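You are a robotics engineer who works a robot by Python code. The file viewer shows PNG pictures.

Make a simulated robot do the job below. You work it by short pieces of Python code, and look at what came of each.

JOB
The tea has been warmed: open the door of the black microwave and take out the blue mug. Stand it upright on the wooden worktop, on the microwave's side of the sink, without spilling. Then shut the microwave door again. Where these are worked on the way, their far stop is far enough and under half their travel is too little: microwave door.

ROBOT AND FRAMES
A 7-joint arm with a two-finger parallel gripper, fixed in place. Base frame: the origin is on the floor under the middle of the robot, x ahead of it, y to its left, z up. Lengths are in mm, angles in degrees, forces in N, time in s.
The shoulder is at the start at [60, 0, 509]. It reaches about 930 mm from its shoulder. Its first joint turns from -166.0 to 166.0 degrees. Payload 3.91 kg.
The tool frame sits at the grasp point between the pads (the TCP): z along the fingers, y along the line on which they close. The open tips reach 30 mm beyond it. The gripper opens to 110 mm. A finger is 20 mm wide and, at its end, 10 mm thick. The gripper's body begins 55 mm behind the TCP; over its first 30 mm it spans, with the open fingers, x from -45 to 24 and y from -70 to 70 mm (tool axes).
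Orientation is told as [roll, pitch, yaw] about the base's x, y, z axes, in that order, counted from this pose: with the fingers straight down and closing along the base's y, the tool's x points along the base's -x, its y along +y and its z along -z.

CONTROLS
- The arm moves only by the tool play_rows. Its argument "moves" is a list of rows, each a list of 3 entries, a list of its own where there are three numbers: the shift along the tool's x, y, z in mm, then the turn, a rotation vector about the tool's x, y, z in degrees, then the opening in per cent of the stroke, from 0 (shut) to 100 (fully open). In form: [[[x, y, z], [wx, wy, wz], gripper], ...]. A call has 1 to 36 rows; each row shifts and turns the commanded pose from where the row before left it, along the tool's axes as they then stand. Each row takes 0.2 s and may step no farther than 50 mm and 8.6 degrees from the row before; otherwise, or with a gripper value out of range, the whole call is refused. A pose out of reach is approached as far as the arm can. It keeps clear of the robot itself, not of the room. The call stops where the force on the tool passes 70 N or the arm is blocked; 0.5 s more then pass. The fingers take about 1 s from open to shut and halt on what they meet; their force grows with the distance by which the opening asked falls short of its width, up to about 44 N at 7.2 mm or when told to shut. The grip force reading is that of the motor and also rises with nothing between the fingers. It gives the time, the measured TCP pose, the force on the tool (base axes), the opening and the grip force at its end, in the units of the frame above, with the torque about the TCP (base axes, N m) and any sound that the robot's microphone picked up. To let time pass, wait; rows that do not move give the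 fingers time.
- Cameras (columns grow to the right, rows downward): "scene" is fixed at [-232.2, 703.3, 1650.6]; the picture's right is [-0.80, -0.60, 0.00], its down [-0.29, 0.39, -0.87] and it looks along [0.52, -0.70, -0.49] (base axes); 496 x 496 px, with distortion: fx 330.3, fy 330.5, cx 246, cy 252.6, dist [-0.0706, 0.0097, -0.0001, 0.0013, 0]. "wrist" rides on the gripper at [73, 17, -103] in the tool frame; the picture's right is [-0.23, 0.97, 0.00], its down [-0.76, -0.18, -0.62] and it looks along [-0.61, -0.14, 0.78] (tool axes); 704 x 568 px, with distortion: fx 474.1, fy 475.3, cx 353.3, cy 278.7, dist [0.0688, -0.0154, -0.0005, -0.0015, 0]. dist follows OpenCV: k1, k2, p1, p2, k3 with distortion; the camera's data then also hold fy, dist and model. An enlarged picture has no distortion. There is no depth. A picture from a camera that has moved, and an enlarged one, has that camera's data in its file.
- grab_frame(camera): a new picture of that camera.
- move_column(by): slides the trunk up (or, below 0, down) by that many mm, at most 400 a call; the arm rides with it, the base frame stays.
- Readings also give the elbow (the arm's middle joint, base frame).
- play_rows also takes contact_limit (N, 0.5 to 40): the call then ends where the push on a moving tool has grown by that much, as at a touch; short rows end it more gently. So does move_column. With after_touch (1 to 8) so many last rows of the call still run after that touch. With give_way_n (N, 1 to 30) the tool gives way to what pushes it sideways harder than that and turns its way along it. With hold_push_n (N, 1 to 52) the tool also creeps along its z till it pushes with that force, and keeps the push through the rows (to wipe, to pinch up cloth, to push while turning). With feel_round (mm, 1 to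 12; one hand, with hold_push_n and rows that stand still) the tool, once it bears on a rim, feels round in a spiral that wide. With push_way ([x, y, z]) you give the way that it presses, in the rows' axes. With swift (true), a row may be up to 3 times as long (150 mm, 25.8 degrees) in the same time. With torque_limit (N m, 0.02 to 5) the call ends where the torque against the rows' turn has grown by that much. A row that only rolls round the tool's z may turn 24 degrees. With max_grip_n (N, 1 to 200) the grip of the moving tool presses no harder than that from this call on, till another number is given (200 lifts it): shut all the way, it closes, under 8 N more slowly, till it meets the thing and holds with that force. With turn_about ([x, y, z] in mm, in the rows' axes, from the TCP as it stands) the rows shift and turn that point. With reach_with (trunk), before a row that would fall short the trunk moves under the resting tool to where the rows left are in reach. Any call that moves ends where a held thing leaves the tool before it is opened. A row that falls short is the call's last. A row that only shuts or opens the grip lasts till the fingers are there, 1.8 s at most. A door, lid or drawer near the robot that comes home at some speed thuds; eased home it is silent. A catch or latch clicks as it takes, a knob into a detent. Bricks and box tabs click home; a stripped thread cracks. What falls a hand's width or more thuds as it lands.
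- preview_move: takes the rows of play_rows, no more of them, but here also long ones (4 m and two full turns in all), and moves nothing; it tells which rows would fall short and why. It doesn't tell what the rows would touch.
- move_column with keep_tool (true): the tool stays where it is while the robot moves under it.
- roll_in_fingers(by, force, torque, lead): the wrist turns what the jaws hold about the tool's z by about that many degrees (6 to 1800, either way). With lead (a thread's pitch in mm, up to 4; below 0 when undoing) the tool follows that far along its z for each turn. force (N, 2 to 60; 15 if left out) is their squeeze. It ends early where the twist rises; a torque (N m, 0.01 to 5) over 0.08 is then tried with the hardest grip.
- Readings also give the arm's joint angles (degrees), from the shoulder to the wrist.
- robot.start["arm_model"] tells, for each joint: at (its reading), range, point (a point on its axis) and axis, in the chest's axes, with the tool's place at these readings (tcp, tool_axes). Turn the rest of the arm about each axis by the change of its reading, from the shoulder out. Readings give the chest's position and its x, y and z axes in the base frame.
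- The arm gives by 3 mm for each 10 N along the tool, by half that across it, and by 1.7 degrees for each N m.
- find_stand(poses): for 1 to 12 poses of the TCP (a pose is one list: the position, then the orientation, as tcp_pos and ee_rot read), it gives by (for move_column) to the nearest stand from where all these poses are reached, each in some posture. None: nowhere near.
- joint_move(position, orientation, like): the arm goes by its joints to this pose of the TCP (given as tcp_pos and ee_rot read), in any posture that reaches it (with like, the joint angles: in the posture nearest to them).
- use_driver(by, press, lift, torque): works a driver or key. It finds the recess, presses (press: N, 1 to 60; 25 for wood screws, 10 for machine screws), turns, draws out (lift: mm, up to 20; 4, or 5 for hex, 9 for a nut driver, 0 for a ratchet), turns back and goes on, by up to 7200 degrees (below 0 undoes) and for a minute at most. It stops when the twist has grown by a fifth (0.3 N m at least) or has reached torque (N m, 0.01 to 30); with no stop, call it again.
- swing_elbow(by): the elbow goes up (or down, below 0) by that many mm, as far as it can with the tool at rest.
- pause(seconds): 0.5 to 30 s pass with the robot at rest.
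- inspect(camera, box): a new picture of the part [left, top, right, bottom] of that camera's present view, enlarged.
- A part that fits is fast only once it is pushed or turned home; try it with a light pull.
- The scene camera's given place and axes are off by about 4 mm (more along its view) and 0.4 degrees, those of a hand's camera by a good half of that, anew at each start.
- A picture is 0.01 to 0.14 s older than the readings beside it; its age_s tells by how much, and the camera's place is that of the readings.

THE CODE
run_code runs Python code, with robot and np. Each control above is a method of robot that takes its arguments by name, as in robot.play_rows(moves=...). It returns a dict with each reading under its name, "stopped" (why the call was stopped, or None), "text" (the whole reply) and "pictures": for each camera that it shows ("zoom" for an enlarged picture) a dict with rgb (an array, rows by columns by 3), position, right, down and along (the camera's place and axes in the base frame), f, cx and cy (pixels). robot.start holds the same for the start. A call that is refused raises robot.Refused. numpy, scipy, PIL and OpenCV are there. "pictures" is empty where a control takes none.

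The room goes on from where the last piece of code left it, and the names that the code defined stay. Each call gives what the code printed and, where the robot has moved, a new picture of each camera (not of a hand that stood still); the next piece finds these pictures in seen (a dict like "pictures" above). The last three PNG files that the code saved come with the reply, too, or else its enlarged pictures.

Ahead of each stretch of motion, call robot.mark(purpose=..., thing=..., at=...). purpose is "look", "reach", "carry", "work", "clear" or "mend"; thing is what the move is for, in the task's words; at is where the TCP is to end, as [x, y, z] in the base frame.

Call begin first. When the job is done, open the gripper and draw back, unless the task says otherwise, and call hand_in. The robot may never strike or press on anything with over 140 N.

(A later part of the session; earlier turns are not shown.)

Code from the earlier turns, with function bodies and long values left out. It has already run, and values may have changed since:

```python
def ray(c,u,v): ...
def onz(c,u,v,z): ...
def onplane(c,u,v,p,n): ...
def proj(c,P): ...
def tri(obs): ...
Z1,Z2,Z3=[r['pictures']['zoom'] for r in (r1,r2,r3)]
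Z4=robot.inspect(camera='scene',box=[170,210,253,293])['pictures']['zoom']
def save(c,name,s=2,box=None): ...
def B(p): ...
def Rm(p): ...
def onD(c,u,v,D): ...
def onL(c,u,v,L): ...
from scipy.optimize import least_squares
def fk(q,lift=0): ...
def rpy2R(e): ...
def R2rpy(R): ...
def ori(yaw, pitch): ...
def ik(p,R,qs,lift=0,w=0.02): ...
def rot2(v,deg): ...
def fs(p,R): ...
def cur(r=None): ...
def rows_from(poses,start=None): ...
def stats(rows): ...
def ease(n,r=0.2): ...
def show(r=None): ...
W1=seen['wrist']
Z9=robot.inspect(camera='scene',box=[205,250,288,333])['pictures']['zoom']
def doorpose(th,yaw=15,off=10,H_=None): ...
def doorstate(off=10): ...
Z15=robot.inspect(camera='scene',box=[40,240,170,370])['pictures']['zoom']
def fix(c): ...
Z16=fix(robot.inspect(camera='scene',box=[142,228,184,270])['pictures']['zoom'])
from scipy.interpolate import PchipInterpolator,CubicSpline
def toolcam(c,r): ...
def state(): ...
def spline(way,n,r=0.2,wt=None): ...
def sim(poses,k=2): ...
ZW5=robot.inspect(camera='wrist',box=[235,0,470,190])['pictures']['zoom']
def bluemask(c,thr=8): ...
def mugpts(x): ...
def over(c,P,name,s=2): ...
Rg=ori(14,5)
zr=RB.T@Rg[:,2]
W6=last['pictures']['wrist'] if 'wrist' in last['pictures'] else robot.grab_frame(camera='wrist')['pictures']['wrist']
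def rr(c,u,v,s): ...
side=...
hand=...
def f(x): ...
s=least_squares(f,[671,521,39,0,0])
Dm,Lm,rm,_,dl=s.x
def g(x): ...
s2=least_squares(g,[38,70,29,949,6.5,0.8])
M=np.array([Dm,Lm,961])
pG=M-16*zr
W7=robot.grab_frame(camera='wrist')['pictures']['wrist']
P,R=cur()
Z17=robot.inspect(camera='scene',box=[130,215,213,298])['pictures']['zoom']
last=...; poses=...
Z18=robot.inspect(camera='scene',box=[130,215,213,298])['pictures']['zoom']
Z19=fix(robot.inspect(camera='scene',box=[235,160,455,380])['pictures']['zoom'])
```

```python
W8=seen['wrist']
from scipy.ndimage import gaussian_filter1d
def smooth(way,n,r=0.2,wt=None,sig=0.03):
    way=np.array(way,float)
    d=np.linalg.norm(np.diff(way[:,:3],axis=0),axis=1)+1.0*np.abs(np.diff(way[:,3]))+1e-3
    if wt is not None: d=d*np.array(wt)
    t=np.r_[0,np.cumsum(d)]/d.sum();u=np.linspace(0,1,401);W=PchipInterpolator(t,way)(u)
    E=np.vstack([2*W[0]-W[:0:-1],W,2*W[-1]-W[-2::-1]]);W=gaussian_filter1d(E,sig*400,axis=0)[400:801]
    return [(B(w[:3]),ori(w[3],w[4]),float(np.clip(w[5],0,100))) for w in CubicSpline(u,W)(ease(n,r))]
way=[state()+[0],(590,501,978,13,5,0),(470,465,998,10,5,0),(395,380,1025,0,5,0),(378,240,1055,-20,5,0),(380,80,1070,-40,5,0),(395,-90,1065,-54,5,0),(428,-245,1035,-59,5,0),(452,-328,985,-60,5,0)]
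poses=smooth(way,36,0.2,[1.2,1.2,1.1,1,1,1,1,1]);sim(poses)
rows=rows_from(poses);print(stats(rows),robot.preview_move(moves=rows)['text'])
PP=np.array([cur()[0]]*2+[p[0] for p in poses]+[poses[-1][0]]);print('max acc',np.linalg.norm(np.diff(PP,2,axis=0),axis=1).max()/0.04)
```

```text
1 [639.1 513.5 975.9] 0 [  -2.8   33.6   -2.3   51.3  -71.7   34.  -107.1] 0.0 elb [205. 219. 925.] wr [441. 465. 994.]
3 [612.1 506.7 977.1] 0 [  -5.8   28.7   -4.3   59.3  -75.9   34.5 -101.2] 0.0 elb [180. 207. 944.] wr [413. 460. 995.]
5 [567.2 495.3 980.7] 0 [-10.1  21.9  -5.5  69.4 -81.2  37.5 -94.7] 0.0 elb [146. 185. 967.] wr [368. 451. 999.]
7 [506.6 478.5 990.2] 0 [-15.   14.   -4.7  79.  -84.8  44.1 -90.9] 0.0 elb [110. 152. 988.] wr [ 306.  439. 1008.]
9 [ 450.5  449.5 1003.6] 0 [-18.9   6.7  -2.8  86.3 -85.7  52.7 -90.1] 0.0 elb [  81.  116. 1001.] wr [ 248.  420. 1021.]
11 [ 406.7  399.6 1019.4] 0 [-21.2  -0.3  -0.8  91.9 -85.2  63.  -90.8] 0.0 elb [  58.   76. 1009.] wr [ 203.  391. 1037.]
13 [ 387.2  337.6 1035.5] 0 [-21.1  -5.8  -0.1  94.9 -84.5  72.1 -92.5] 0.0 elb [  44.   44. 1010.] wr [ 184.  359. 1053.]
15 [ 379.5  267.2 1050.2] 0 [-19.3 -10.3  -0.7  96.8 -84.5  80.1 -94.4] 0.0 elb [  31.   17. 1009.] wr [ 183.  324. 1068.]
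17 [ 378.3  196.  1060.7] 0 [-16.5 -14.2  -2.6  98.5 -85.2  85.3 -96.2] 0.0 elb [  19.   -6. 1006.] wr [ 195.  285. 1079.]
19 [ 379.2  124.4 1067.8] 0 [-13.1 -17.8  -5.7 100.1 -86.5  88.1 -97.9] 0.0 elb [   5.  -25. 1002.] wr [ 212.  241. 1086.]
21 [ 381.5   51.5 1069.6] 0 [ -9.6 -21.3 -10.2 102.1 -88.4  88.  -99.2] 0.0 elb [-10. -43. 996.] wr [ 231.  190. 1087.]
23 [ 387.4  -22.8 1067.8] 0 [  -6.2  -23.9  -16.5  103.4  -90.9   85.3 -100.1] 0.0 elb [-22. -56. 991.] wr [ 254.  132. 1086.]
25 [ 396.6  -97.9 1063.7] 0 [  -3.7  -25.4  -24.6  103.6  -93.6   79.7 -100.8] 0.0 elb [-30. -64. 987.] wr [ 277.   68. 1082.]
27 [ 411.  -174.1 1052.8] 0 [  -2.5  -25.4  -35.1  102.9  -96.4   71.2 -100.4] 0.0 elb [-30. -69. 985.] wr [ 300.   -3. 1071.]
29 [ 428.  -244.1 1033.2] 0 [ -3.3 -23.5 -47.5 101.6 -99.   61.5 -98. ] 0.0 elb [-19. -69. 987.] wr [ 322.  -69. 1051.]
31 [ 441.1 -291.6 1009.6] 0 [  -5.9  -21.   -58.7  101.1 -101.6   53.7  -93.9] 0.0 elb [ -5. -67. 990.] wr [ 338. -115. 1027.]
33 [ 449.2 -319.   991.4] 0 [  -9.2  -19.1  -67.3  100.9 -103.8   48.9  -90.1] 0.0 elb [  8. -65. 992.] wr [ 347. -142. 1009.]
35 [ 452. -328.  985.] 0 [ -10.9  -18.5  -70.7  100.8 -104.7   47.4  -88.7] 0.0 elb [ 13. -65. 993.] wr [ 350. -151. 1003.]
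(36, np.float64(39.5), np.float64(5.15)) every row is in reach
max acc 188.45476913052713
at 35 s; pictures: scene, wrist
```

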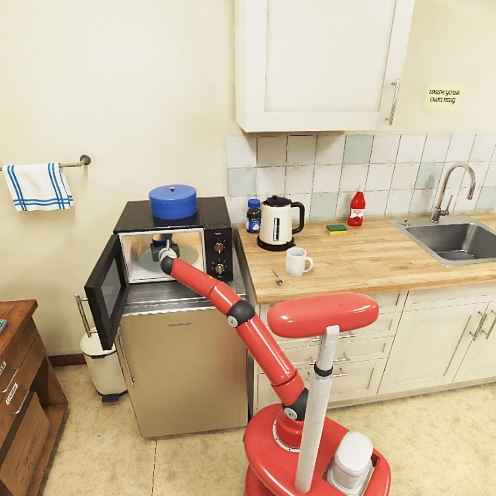

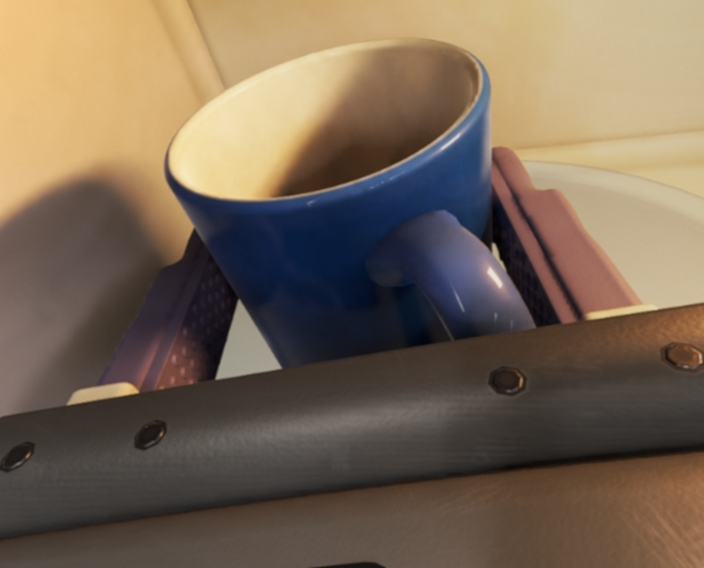

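```python
way=[state()+[0],(590,501,979,13,5,0),(465,465,998,10,5,0),(385,380,1025,2,5,0),(365,240,1055,-14,5,0),(368,80,1070,-31,5,0),(385,-90,1065,-44,5,0),(424,-245,1035,-49,5,0),(452,-325,985,-50,5,0)]
poses=smooth(way,36,0.2,[1.2,1.2,1.1,1,1,1,1,1])
rows=rows_from(poses);t=robot.preview_move(moves=rows)['text'];print(stats(rows),t)
if 'every row' in t:
    last=robot.play_rows(moves=rows);show();r_9=last
Z20=fix(robot.inspect(camera='scene',box=[275,205,395,325])['pictures']['zoom']);save(Z20,'a.png')
```

```text
(36, np.float64(39.5), np.float64(4.24)) every row is in reach
t 43.0 stopped None room tcp [ 454.5 -325.7  984.6] yaw -50.0 pitch 5.4 roll -0.3 F room [ 0.4 -0.1 -3.9] M [0.05, 0.0, 0.01] gap 76.7 33.7 
 q [-16.0, -33.2, -65.0, 102.8, -110.9, 49.3, -97.4] elbow [ -20.4 -143.1  957.9] trunk [-189.0, 1.0]
at 43 s; pictures: scene, wrist, a.png
```

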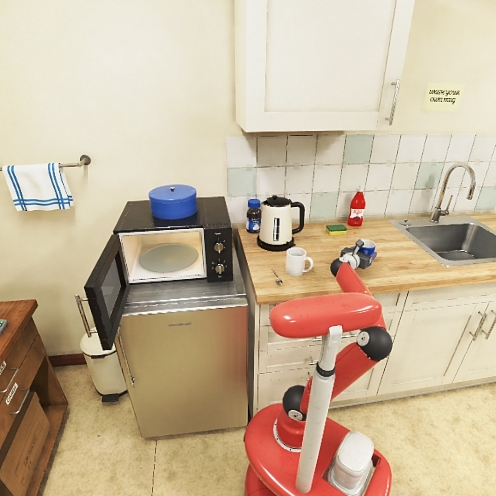

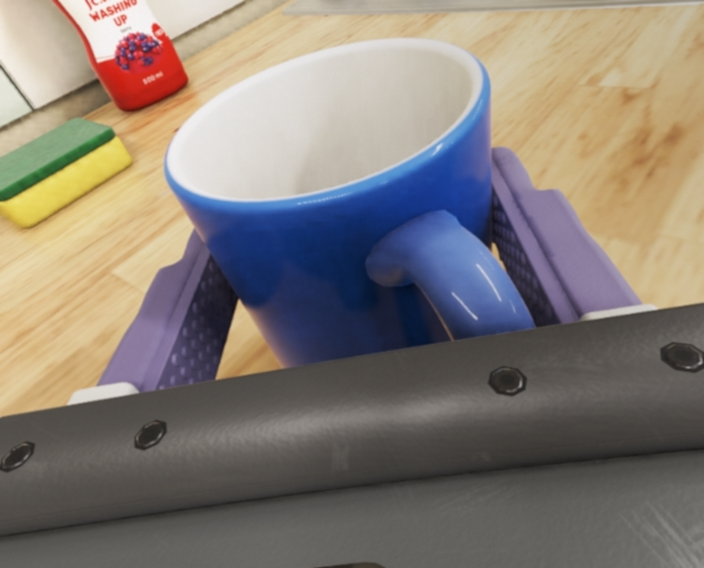

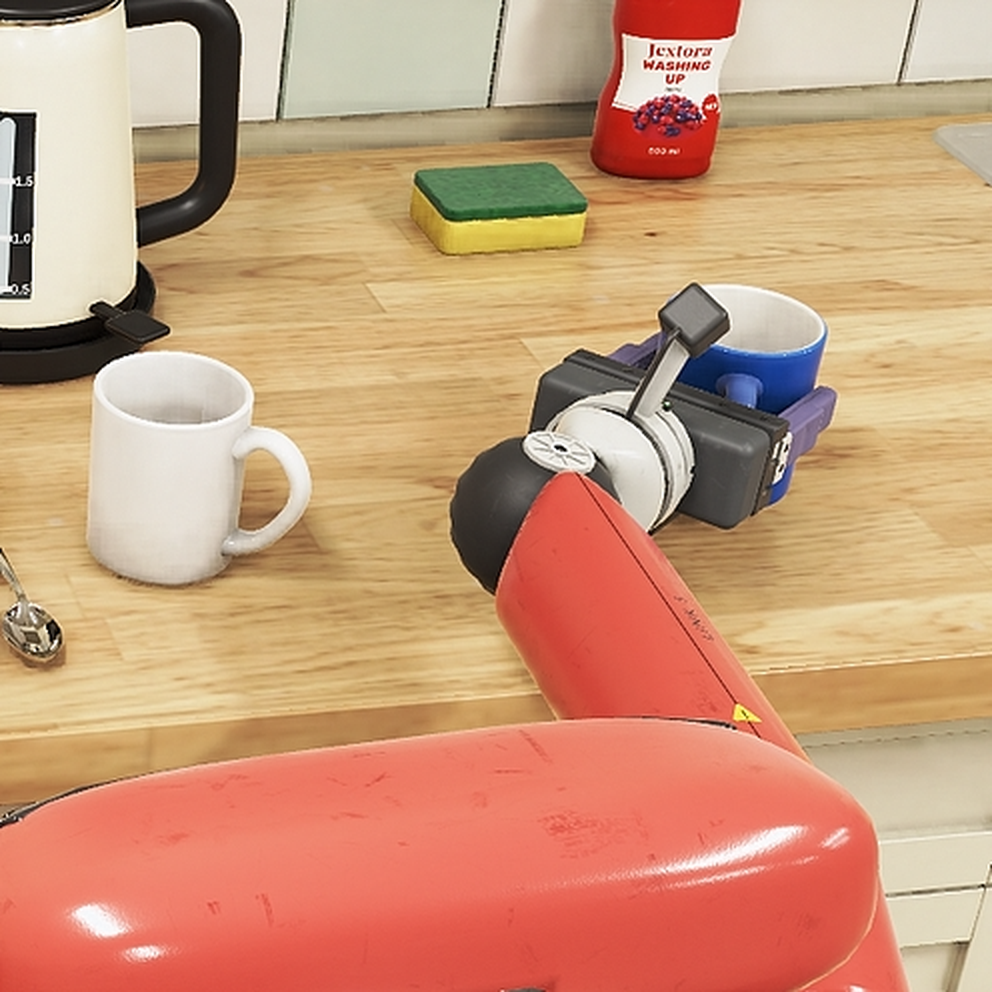

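```python
W9=seen['wrist']
for a_,b_ in (((24,227),(445,255)),((131,164),(578,247)),((152,79),(664,152))):
    p,e=tri([(W9,*a_),(Z20,b_[0]/2,b_[1]/2)]);print(Rm(p),np.array(e))
s0=state();Rq=ori(-50,4.8)
dz=np.cumsum([3,5,5,4,3]+[2]*12)
poses=[(B((s0[0],s0[1],s0[2]-d)),Rq,0) for d in dz]
last=robot.play_rows(moves=rows_from(poses),contact_limit=3.5);show();print(last['text']);r_10=last
```

```text
[ 766.3 -304.1  908.5] [1.9 1.9]
[ 767.2 -392.6  906.6] [1.3 1.3]
[ 844.6 -480.3  930.8] [0.1 0.1]
t 44.7 stopped stopped in row 6: the force on the tool changed by as much as was asked; the commanded pose now lies on the row's line, as far along as the tool got room tcp [ 455.9 -327.7  967.9] yaw -49.9 pitch 4.4 roll -0.0 F room [-0.7  0.  -2.1] M [0.04, -0.06, -0.01] gap 76.7 33.5 
 q [-15.7, -33.5, -66.1, 105.7, -115.0, 49.1, -93.1] elbow [ -22.6 -144.5  956.6] trunk [-189.0, 1.0]
time: 44.7
tcp_pos: [90.6, -554.1, 967.9]
ee_rot: [-0.3, 85.6, 84.8]
contact_force: [-0.5, 0.5, -2.1]
moment: [0.04, -0.06, -0.01]
finger_gap: 76.7
grasp_force: 33.5
joint angles: [-15.7, -33.5, -66.1, 105.7, -115.0, 49.1, -93.1]
elbow: [-118.1, -86.2, 956.6]
joints allow a turn about the tool's z of: [310.0, -90.0]
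trunk travel left (down, up): [-189.0, 1.0]
chest position: [-0.7, -0.6, 633.6]
chest axes: [[1.0, 0.0, 0.0011], [0.0, 1.0, 0.0011], [-0.0011, -0.0011, 1.0]]
stopped in row 6: the force on the tool changed by as much as was asked; the commanded pose now lies on the row's line, as far along as the tool got
at 45 s; pictures: scene, wrist
```

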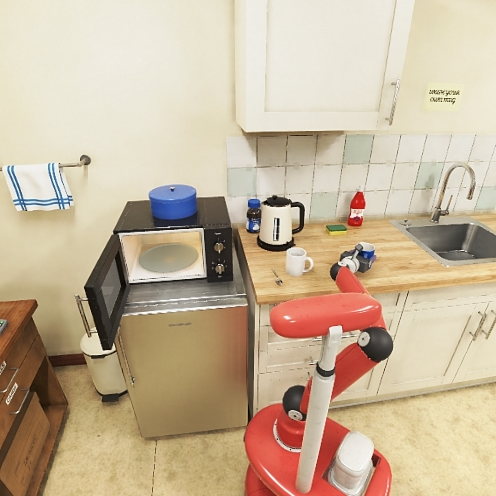

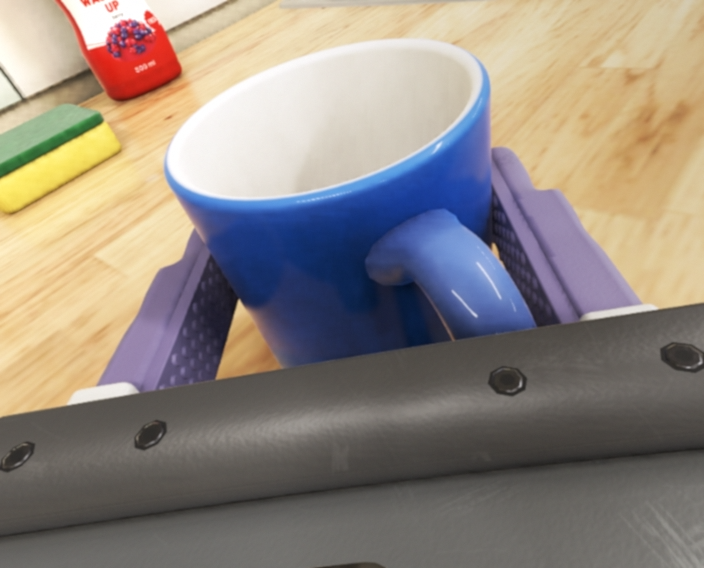

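```python
P,R=cur()
last=robot.play_rows(moves=rows_from([(P-[0,0,1.0],R,0)]));show()
robot.mark(purpose='clear',thing='blue mug',at=[float(v) for v in B((385,-243,1030))])
last=robot.play_rows(moves=[[[0,0,0],[0,0,0],100]]);show()
way=[state()+[100],(425,-291,985,-50,4.5,100),(385,-241,1030,-48,4,100),(335,-100,1060,-38,3,80),(305,110,1055,-18,2,55),(240,355,1015,2,1,35),(125,555,968,12,0,27),(93,640,956,14,0,27),(97,698,952,13,0,27),(124,710,952,12,0,27)]
poses=smooth(way,36,0.15,[1.5,1.3,1,1,1,1,1.2,1.5,1.6],0.015);sim(poses)
rows=rows_from(poses);t=robot.preview_move(moves=rows)['text'];print(stats(rows),t)
Z21=fix(robot.inspect(camera='scene',box=[40,240,170,370])['pictures']['zoom']);save(np.hstack([Z15['rgb'][:,100:400],Z21['rgb'][:,100:400]]),'a.png')
```

```text
t 44.9 stopped None room tcp [ 455.9 -327.7  967.9] yaw -50.0 pitch 4.5 roll -0.0 F room [ 0.6  0.3 -1.9] M [0.08, -0.07, -0.04] gap 76.7 33.8 
 q [-15.7, -33.5, -66.1, 105.7, -115.0, 49.1, -93.1] elbow [ -22.6 -144.5  956.6] trunk [-189.0, 1.0]
t 45.7 stopped None room tcp [ 455.1 -326.4  967.5] yaw -50.0 pitch 4.5 roll -0.1 F room [0.  0.3 0. ] M [0.0, 0.0, 0.01] gap 109.8 0.1 
 q [-15.7, -33.5, -66.1, 105.8, -115.0, 49.1, -93.0] elbow [ -22.6 -144.5  956.6] trunk [-189.0, 1.0]
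1 [ 448.4 -318.7  970.7] 100 [ -13.8  -33.9  -63.7  106.6 -114.1   49.7  -93.8] 0.0 elb [ -28. -141.  954.] wr [ 317. -162.  987.]
3 [ 428.7 -295.5  982.8] 100 [  -9.1  -35.1  -56.   108.9 -111.2   52.7  -96.2] 0.0 elb [ -47. -135.  952.] wr [ 297. -139.  999.]
5 [ 397.2 -258.3 1016.6] 100 [  -4.2  -38.   -44.2  109.6 -105.2   57.6 -103. ] 0.0 elb [ -73. -132.  946.] wr [ 263. -104. 1032.]
7 [ 365.9 -199.4 1044.1] 96 [  -1.4  -41.   -31.7  111.2  -99.4   63.5 -108. ] 0.0 elb [ -95. -131.  937.] wr [ 222.  -54. 1057.]
9 [ 339.6 -118.5 1058.8] 83 [  -1.3  -42.8  -19.2  113.6  -93.4   69.4 -109.6] 0.0 elb [-105. -130.  933.] wr [ 182.   12. 1070.]
11 [ 324.9  -39.1 1059.4] 72 [  -3.   -42.1   -9.8  115.5  -88.8   72.8 -107.8] 0.0 elb [-101. -127.  937.] wr [ 152.   71. 1069.]
13 [ 315.1   40.8 1057.5] 62 [  -5.7  -39.5   -2.2  115.8  -85.1   74.4 -104.9] 0.0 elb [ -88. -119.  947.] wr [ 129.  126. 1066.]
15 [ 303.   120.2 1054.3] 54 [  -8.3  -35.1    4.8  114.7  -82.5   75.4 -101.2] 0.0 elb [ -69. -102.  962.] wr [ 107.  180. 1061.]
17 [ 286.2  199.2 1045.4] 47 [-10.4 -29.5  11.7 113.1 -81.2  76.5 -96.5] 0.0 elb [-49. -77. 978.] wr [  84.  235. 1051.]
19 [ 265.5  277.4 1030.9] 40 [-12.3 -22.7  18.4 110.9 -81.5  78.1 -91.1] 0.0 elb [-27. -44. 993.] wr [  61.  290. 1036.]
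21 [ 240.1  353.6 1015.2] 35 [-14.4 -14.2  25.2 107.  -83.6  81.5 -86.1] 0.0 elb [  -0.    1. 1005.] wr [  35.  347. 1019.]
23 [202.4 427.1 998.2] 31 [-18.2  -3.9  31.9 101.2 -87.6  88.4 -82.2] 0.0 elb [  29.   59. 1010.] wr [  -1.  405. 1000.]
25 [156.4 498.6 980. ] 28 [-25.1   8.2  36.   92.9 -93.6  96.7 -80.4] 0.0 elb [  51.  130. 1000.] wr [-46. 463. 981.]
27 [118.9 567.9 965.9] 27 [ -33.1   20.4   36.3   81.1 -100.4  101.8  -82.3] 0.0 elb [ 54. 204. 974.] wr [-81. 524. 966.]
29 [ 94.5 634.4 956.7] 27 [ -40.6   32.    34.3   65.3 -106.8  102.5  -87.5] 0.0 elb [ 40. 269. 935.] wr [-105.  585.  957.]
31 [ 96.4 689.2 952.4] 27 [ -46.2   43.2   31.2   45.5 -111.8   99.7  -95.5] 0.0 elb [ 18. 323. 885.] wr [-103.  642.  952.]
33 [113.6 706.5 952. ] 27 [ -47.2   47.8   30.    36.4 -113.2   97.2  -99.4] 0.0 elb [ 13. 342. 861.] wr [-87. 663. 952.]
35 [124. 710. 952.] 27 [ -46.8   48.6   29.8   34.6 -113.4   96.3 -100.2] 0.0 elb [ 15. 346. 857.] wr [-76. 667. 952.]
(36, np.float64(43.8), np.float64(4.01)) every row is in reach
at 46 s; pictures: scene, wrist, a.png
```

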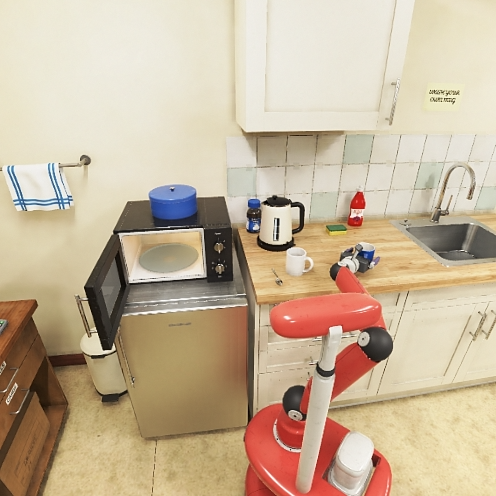

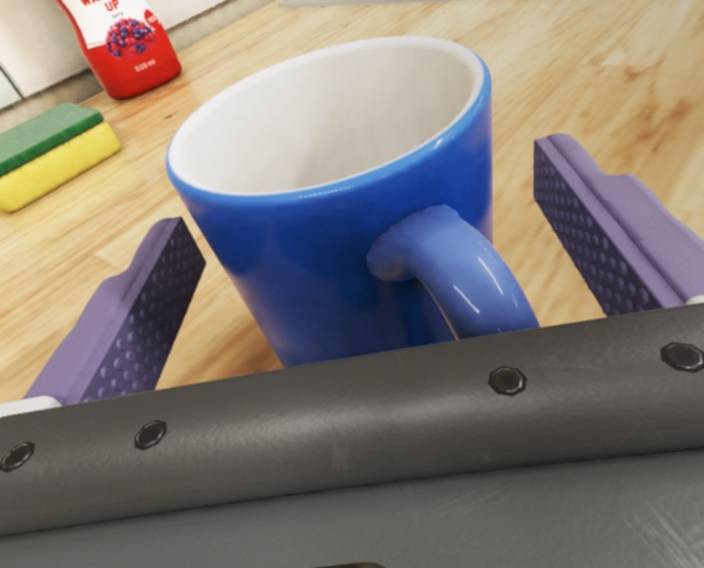

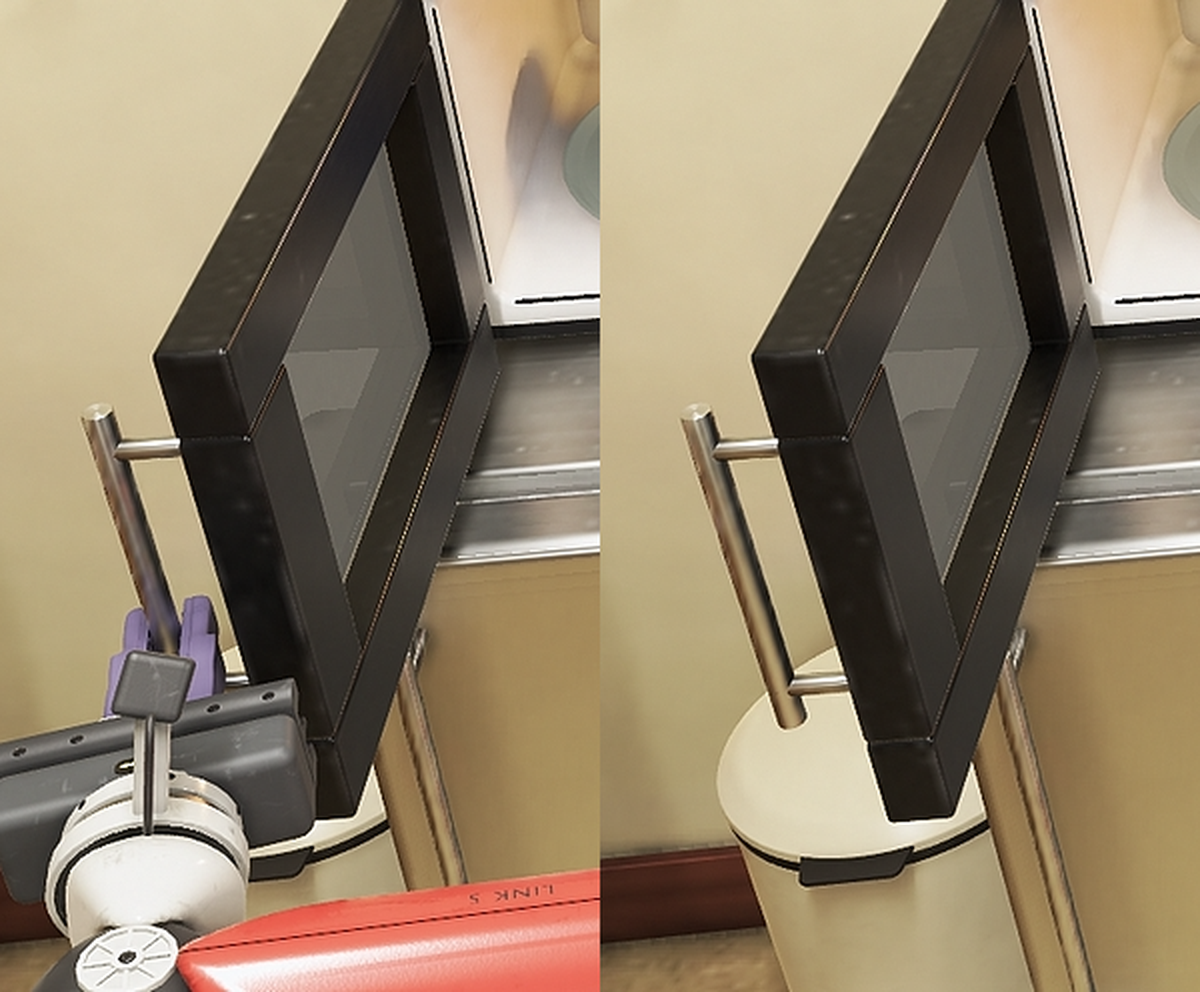

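```python
poses=smooth([state()+[100],(425,-291,985,-50,4.5,100),(385,-241,1035,-48,4,100)],7,0.3)
last=robot.play_rows(moves=rows_from(poses));show()
W11=last['pictures'].get('wrist') or robot.grab_frame(camera='wrist')['pictures']['wrist']
robot.mark(purpose='reach',thing='microwave door handle',at=[float(v) for v in B((166,721,951))])
way=[state()+[100],(335,-100,1060,-38,3,80),(305,110,1055,-18,2,55),(240,355,1015,2,1,35),(125,555,968,12,0,27),(93,640,956,14,0,27),(97,699,952,13,0,27),(124,712,952,12,0,27)]
poses=smooth(way,32,0.15,[1,1,1,1,1.2,1.5,1.6],0.015)
rows=rows_from(poses);print(stats(rows))
if last['stopped'] is None:
    last=robot.play_rows(moves=rows);show()
save(W11,'a.png',1)
Z22=fix(robot.inspect(camera='scene',box=[275,205,395,325])['pictures']['zoom']);save(Z22,'b.png')
```

```text
t 48.2 stopped None room tcp [ 386.  -240.3 1033.6] yaw -48.0 pitch 4.2 roll 0.1 F room [-0.4  0.8  0.9] M [-0.01, 0.0, 0.01] gap 109.8 0.0 
 q [-1.6, -37.8, -39.4, 108.7, -101.3, 58.5, -106.1] elbow [ -80.  -126.5  950.6] trunk [-189.0, 1.0]
(32, np.float64(42.8), np.float64(3.91))
t 55.6 stopped None room tcp [120.  710.7 948.6] yaw 12.5 pitch -0.1 roll 0.3 F room [ 0.8 -0.2  0.2] M [0.0, -0.02, 0.04] gap 29.5 0.2 
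 q [-45.6, 47.8, 32.4, 36.8, -115.0, 97.1, -99.6] elbow [ 19.8 341.  859.9] trunk [-189.0, 1.0]
at 56 s; pictures: scene, wrist, a.png, b.png
```

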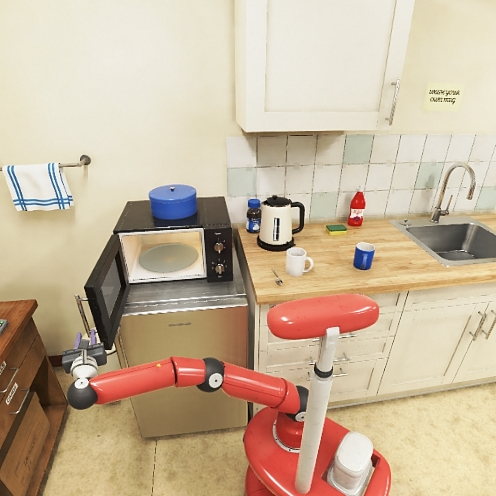

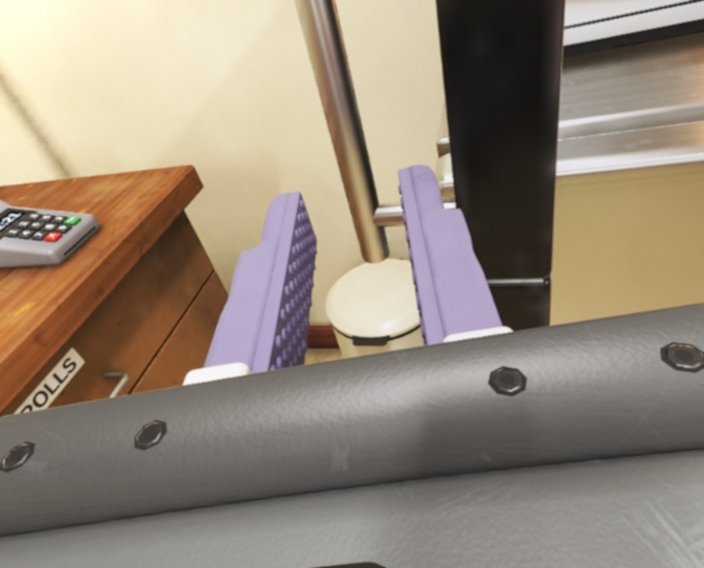

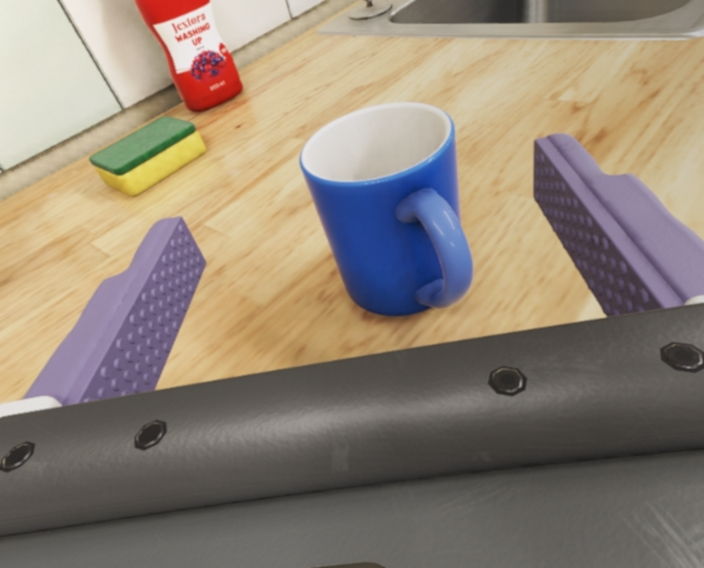

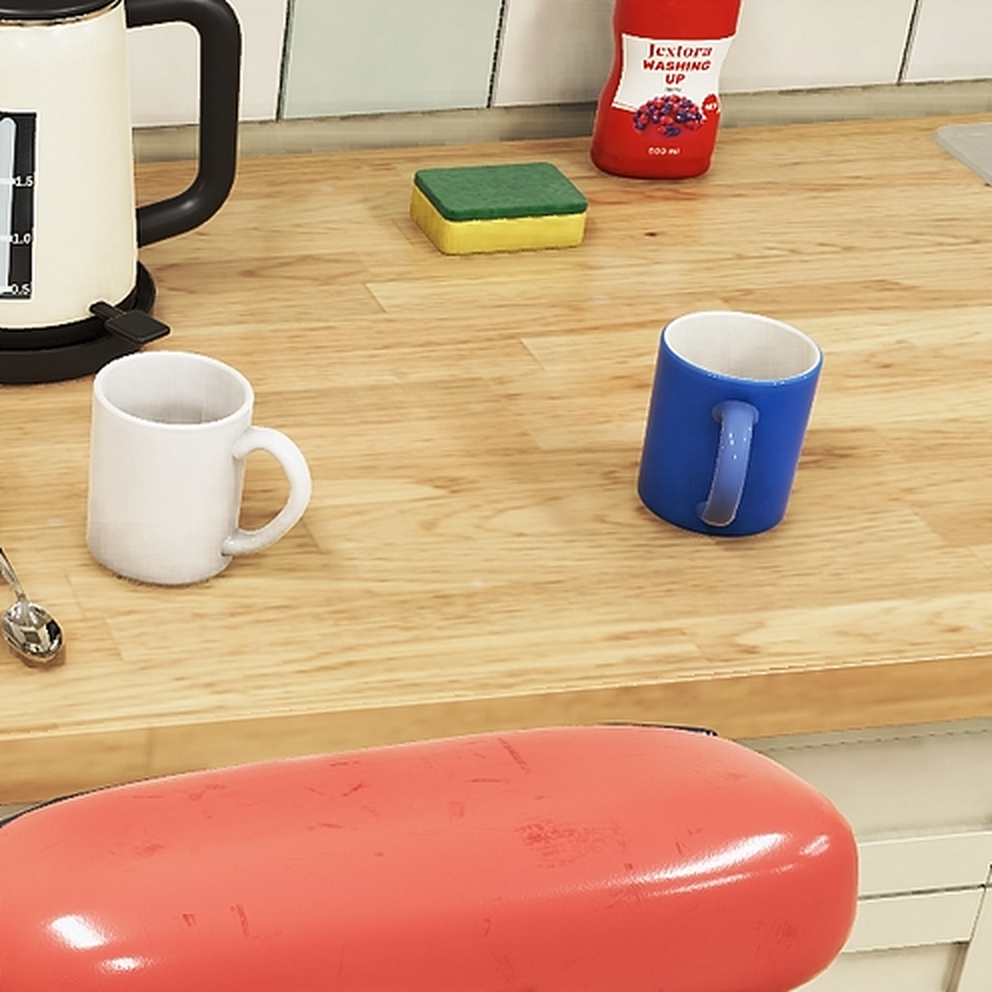

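```python
hb=Rm(onz(seen['wrist'],376,256,905));print(hb)
pg,Rg=doorpose(90.7,12);print(Rm(pg))
p0,_=cur()
poses=[(p0+(pg-p0)*s,Rg,27-5*s) for s in ease(4,0.3)]
last=robot.play_rows(moves=rows_from(poses)+[[[0,0,0],[0,0,0],0]],max_grip_n=16);show();th=doorstate()
if 8<last['finger_gap']<15 and np.linalg.norm(last['contact_force'])<10:
    robot.mark(purpose='work',thing='microwave door',at=[float(v) for v in doorpose(0,12)[0]])
    poses=[(*doorpose(th+(5-th)*s,12),0) for s in ease(22,0.25)]
    last=robot.play_rows(moves=rows_from(poses));show();th=doorstate()
```

```text
[177.6 721.6 905. ]
[166.5 720.6 951. ]
t 57.9 stopped None room tcp [166.9 720.8 950.4] yaw 11.6 pitch -0.0 roll -0.0 F room [ 0.1 -0.5  2.9] M [-0.01, 0.04, -0.08] gap 11.7 18.2 
 q [-43.1, 49.8, 31.1, 31.9, -114.3, 92.6, -101.3] elbow [ 32.7 349.2 851.7] trunk [-189.0, 1.0]
door 90.7 r 321.3 (r0 321.7) Frad -0.1 Ftan(open+) -0.5
t 62.6 stopped None room tcp [417.8 362.7 951.6] yaw 12.5 pitch 0.1 roll -0.0 F room [1.1 6.6 1.2] M [0.15, -0.13, 0.11] gap 11.7 17.7 
 q [5.0, -8.9, 15.1, 114.5, -104.6, 44.3, -66.7] elbow [  17.7   36.2 1009.3] trunk [-189.0, 1.0]
door 5.0 r 321.3 (r0 321.7) Frad -6.7 Ftan(open+) 0.3
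at 63 s; pictures: scene, wrist
```

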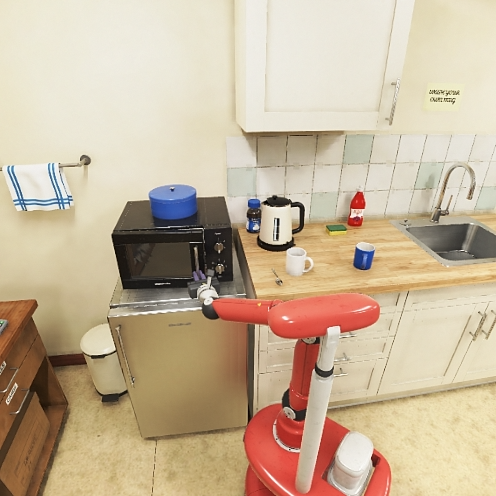

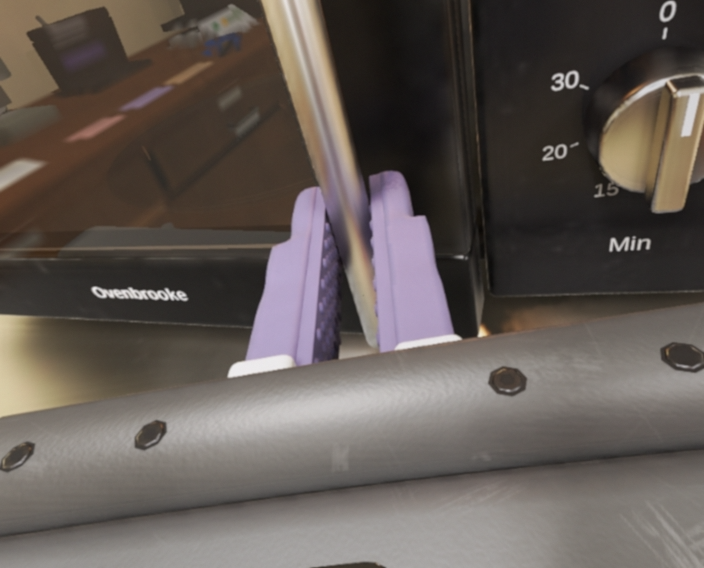

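```python
poses=[(doorpose(t,12)[0]+B((0,1.5,0)),ori(12,0),0) for t in (4.2,3.3,2.5,1.8,1.2,0.7,0.3,0,-0.3,-0.55)]
last=robot.play_rows(moves=rows_from(poses),contact_limit=22,max_grip_n=30);show();th=doorstate();print(last['text'])
Z23=robot.inspect(camera='scene',box=[170,210,253,293])['pictures']['zoom'];save(np.hstack([Z4['rgb'][60:300,100:320],Z23['rgb'][60:300,100:320]]),'a.png',3)
```

```text
t 64.8 stopped None room tcp [442.2 357.9 951.7] yaw 12.1 pitch -0.1 roll 0.0 F room [-11.3   3.8  -0.3] M [0.0, -0.01, -0.05] gap 11.7 27.1 
 q [6.4, -6.7, 13.3, 112.6, -107.0, 42.0, -65.4] elbow [  29.7   44.7 1008. ] trunk [-189.0, 1.0]
door 0.6 r 321.9 (r0 321.7) Frad -2.3 Ftan(open+) 11.7
time: 64.8
tcp_pos: [565.7, -59.6, 951.7]
ee_rot: [172.9, 89.9, -40.0]
contact_force: [-5.3, 10.7, -0.3]
moment: [0.0, -0.01, -0.05]
finger_gap: 11.7
grasp_force: 27.1
joint angles: [6.4, -6.7, 13.3, 112.6, -107.0, 42.0, -65.4]
elbow: [52.6, 10.6, 1008.0]
joints allow a turn about the tool's z of: [230.0, -100.0]
trunk travel left (down, up): [-189.0, 1.0]
chest position: [-0.8, 1.3, 633.8]
chest axes: [[1.0, 0.0006, -0.0001], [-0.0006, 1.0, -0.0029], [0.0001, 0.0029, 1.0]]
heard: click
at 65 s; pictures: scene, wrist, a.png
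```

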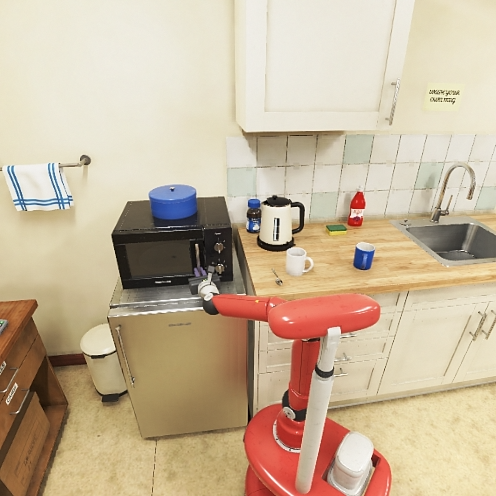

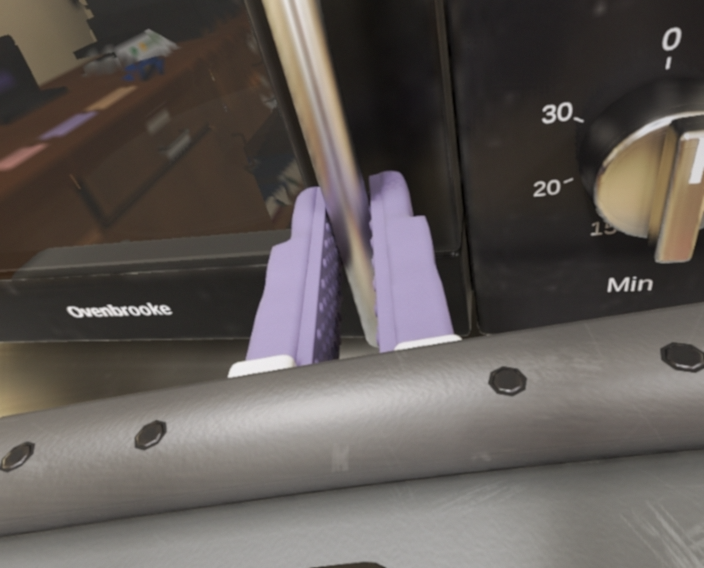

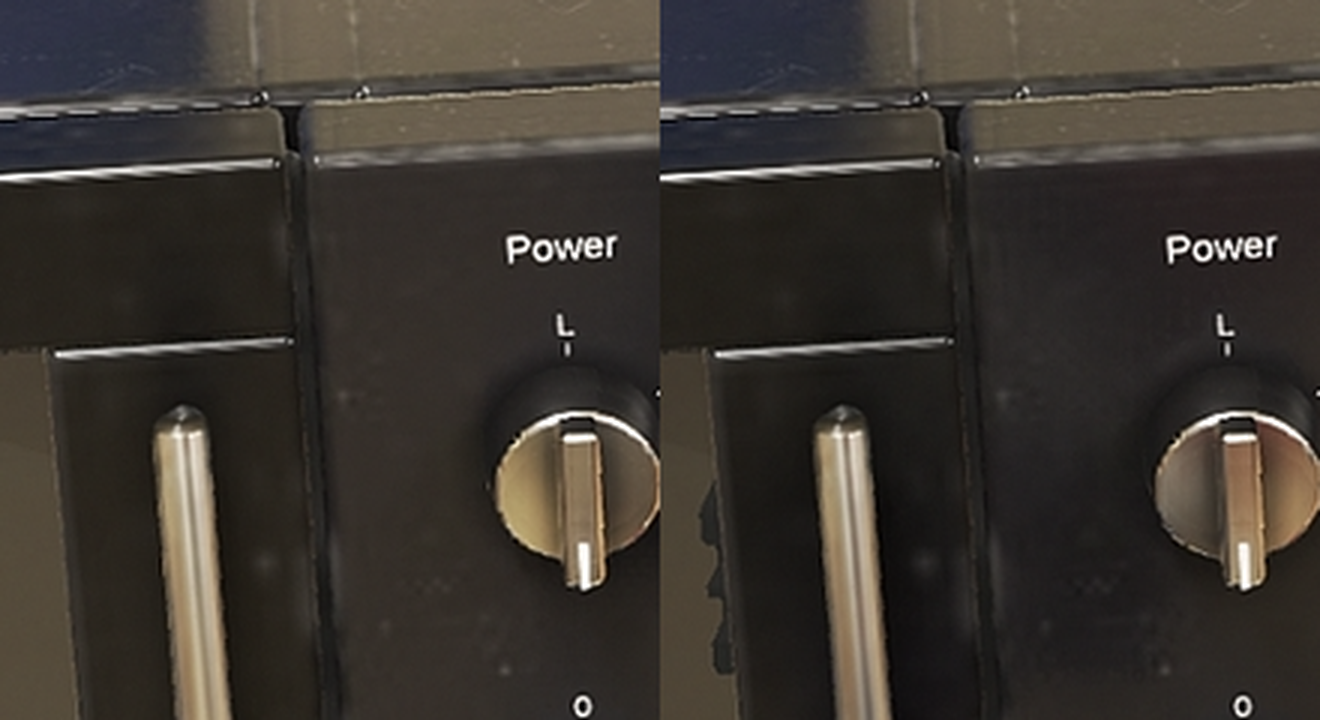

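```python
P,R=cur();pe=P-135*R[:,2]+[0,0,25]
robot.mark(purpose='clear',thing='microwave door',at=[float(v) for v in pe])
last=robot.play_rows(moves=[[[0,0,0],[0,0,0],32]]);show()
P,R=cur()
poses=[(P+(pe-P)*s,R,32+68*float(np.clip((s-0.2)/0.75,0,1))) for s in ease(8,0.3)]
last=robot.play_rows(moves=rows_from(poses));show()
Ze=robot.inspect(camera='scene',box=[100,170,260,330])['pictures']['zoom']
Zf=robot.inspect(camera='scene',box=[235,160,455,380])['pictures']['zoom']
Zg=robot.inspect(camera='scene',box=[170,210,253,293])['pictures']['zoom']
save(np.hstack([Z1['rgb'],Ze['rgb']]),'a.png',1.4);save(np.hstack([Z19['rgb'],Zf['rgb']]),'b.png',1.4);save(np.hstack([Z4['rgb'],Zg['rgb']]),'c.png',1.4)
```

```text
t 67.2 stopped None room tcp [443.1 359.2 950.8] yaw 11.6 pitch 0.0 roll 0.2 F room [-0.4 -0.8  1. ] M [-0.02, 0.01, -0.01] gap 35.5 0.1 
 q [6.1, -6.6, 13.8, 112.4, -106.2, 43.1, -66.3] elbow [  30.4   46.5 1009.8] trunk [-189.0, 1.0]
t 69.8 stopped None room tcp [316.4 327.7 975.9] yaw 11.5 pitch -0.0 roll 0.0 F room [ 1.1 -0.4  0.6] M [0.03, -0.03, -0.02] gap 110.1 0.0 
 q [0.8, -22.0, 20.1, 120.2, -90.2, 50.7, -77.8] elbow [-45.3 -22.1 994.4] trunk [-189.0, 1.0]
at 70 s; pictures: scene, wrist, a.png, b.png, c.png
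```

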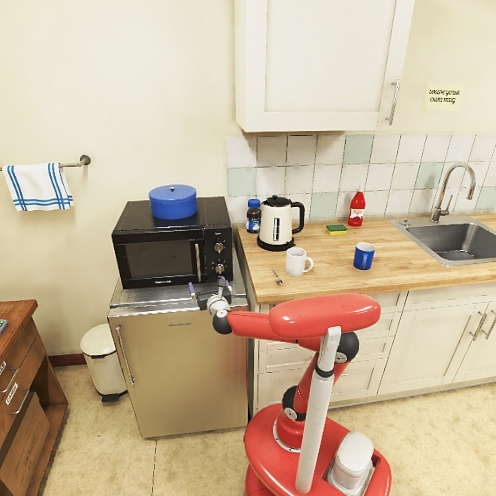

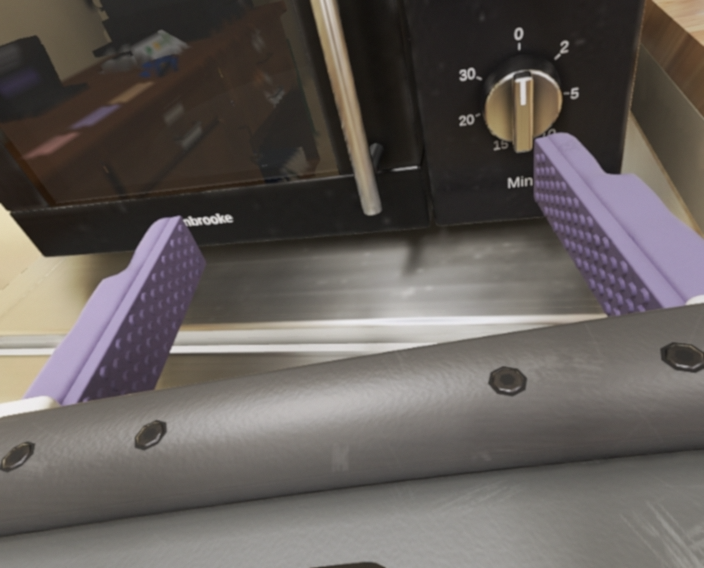

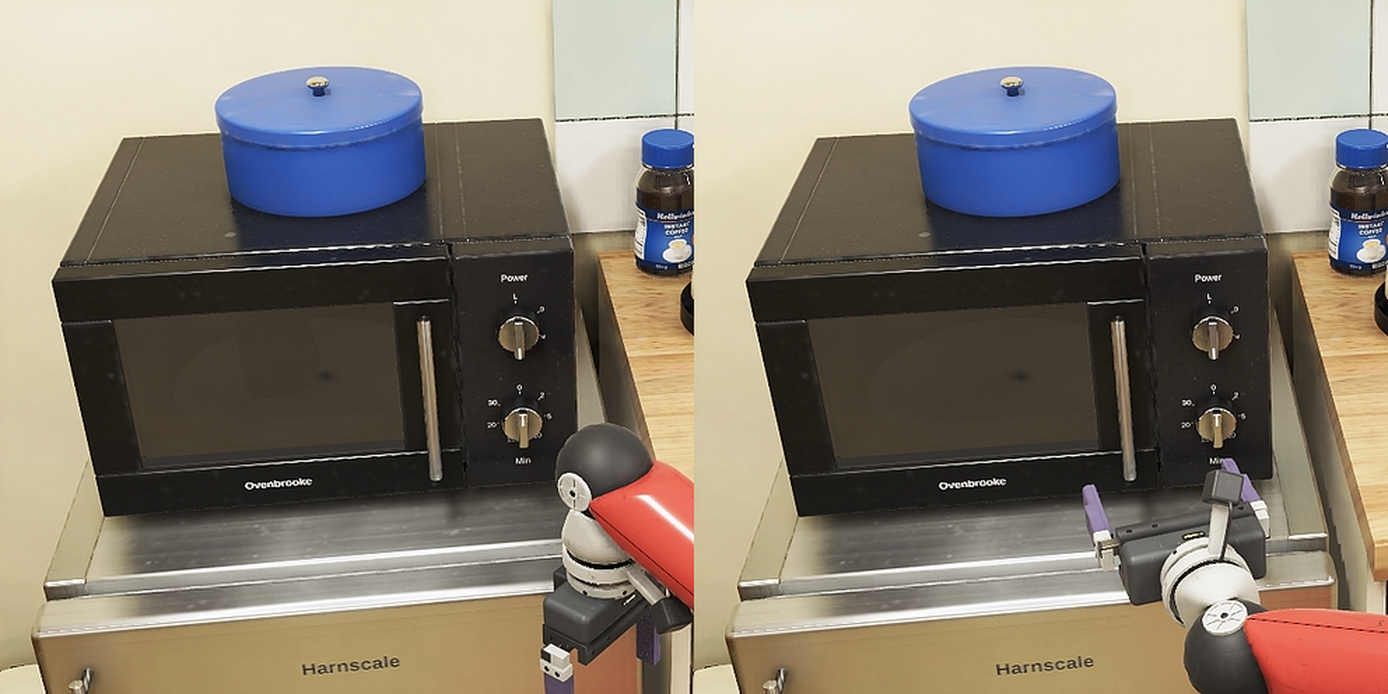

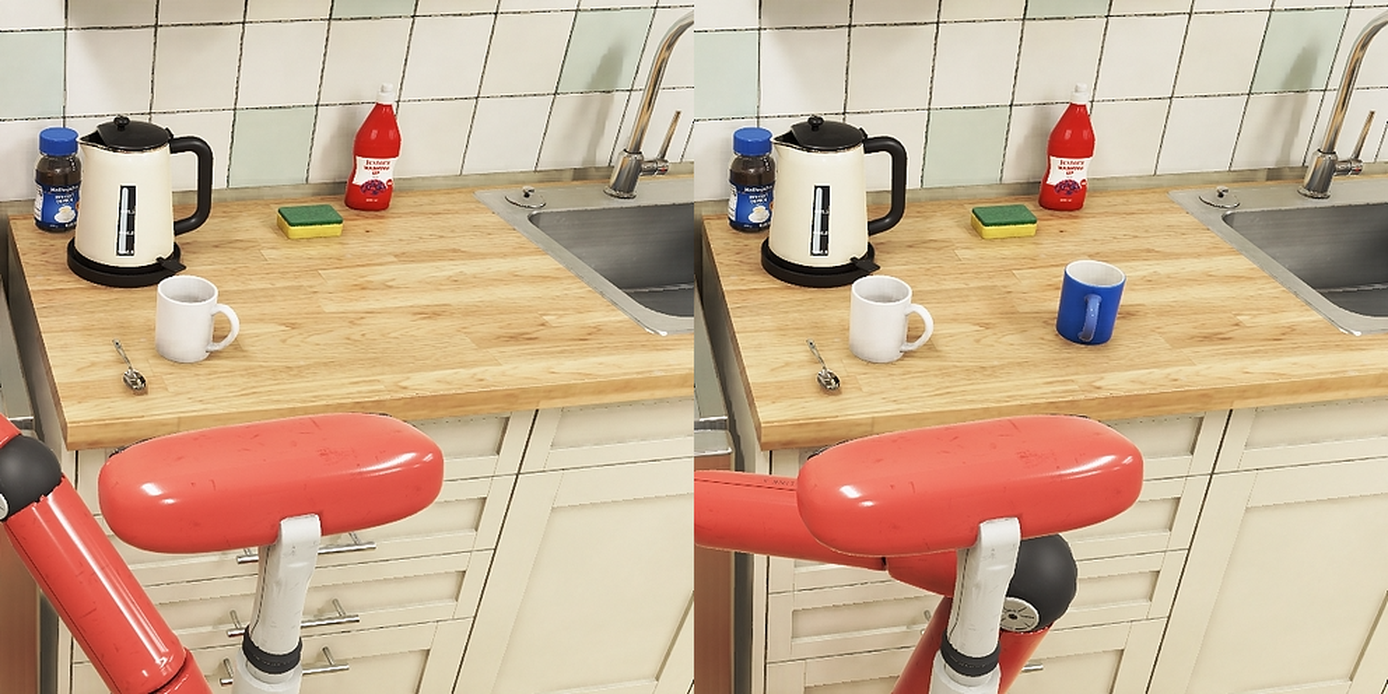

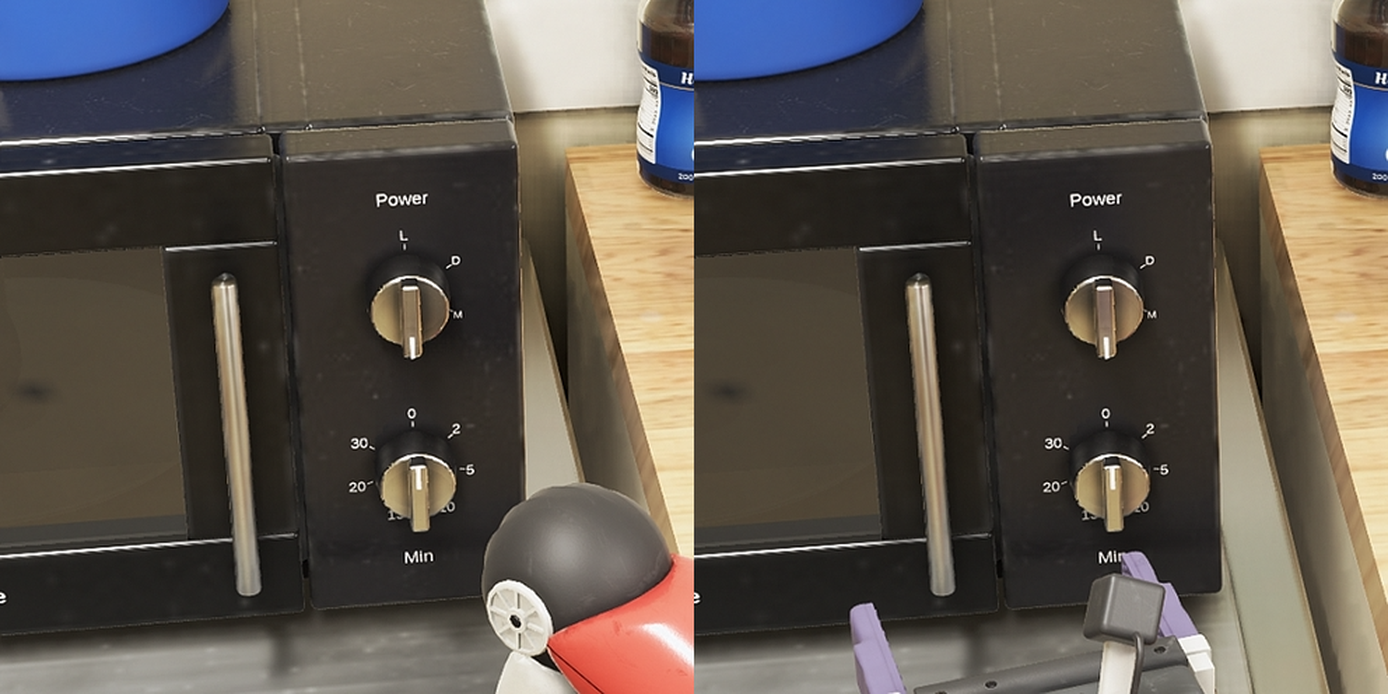

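Request:
hand_in()

```text
Handed in.
```

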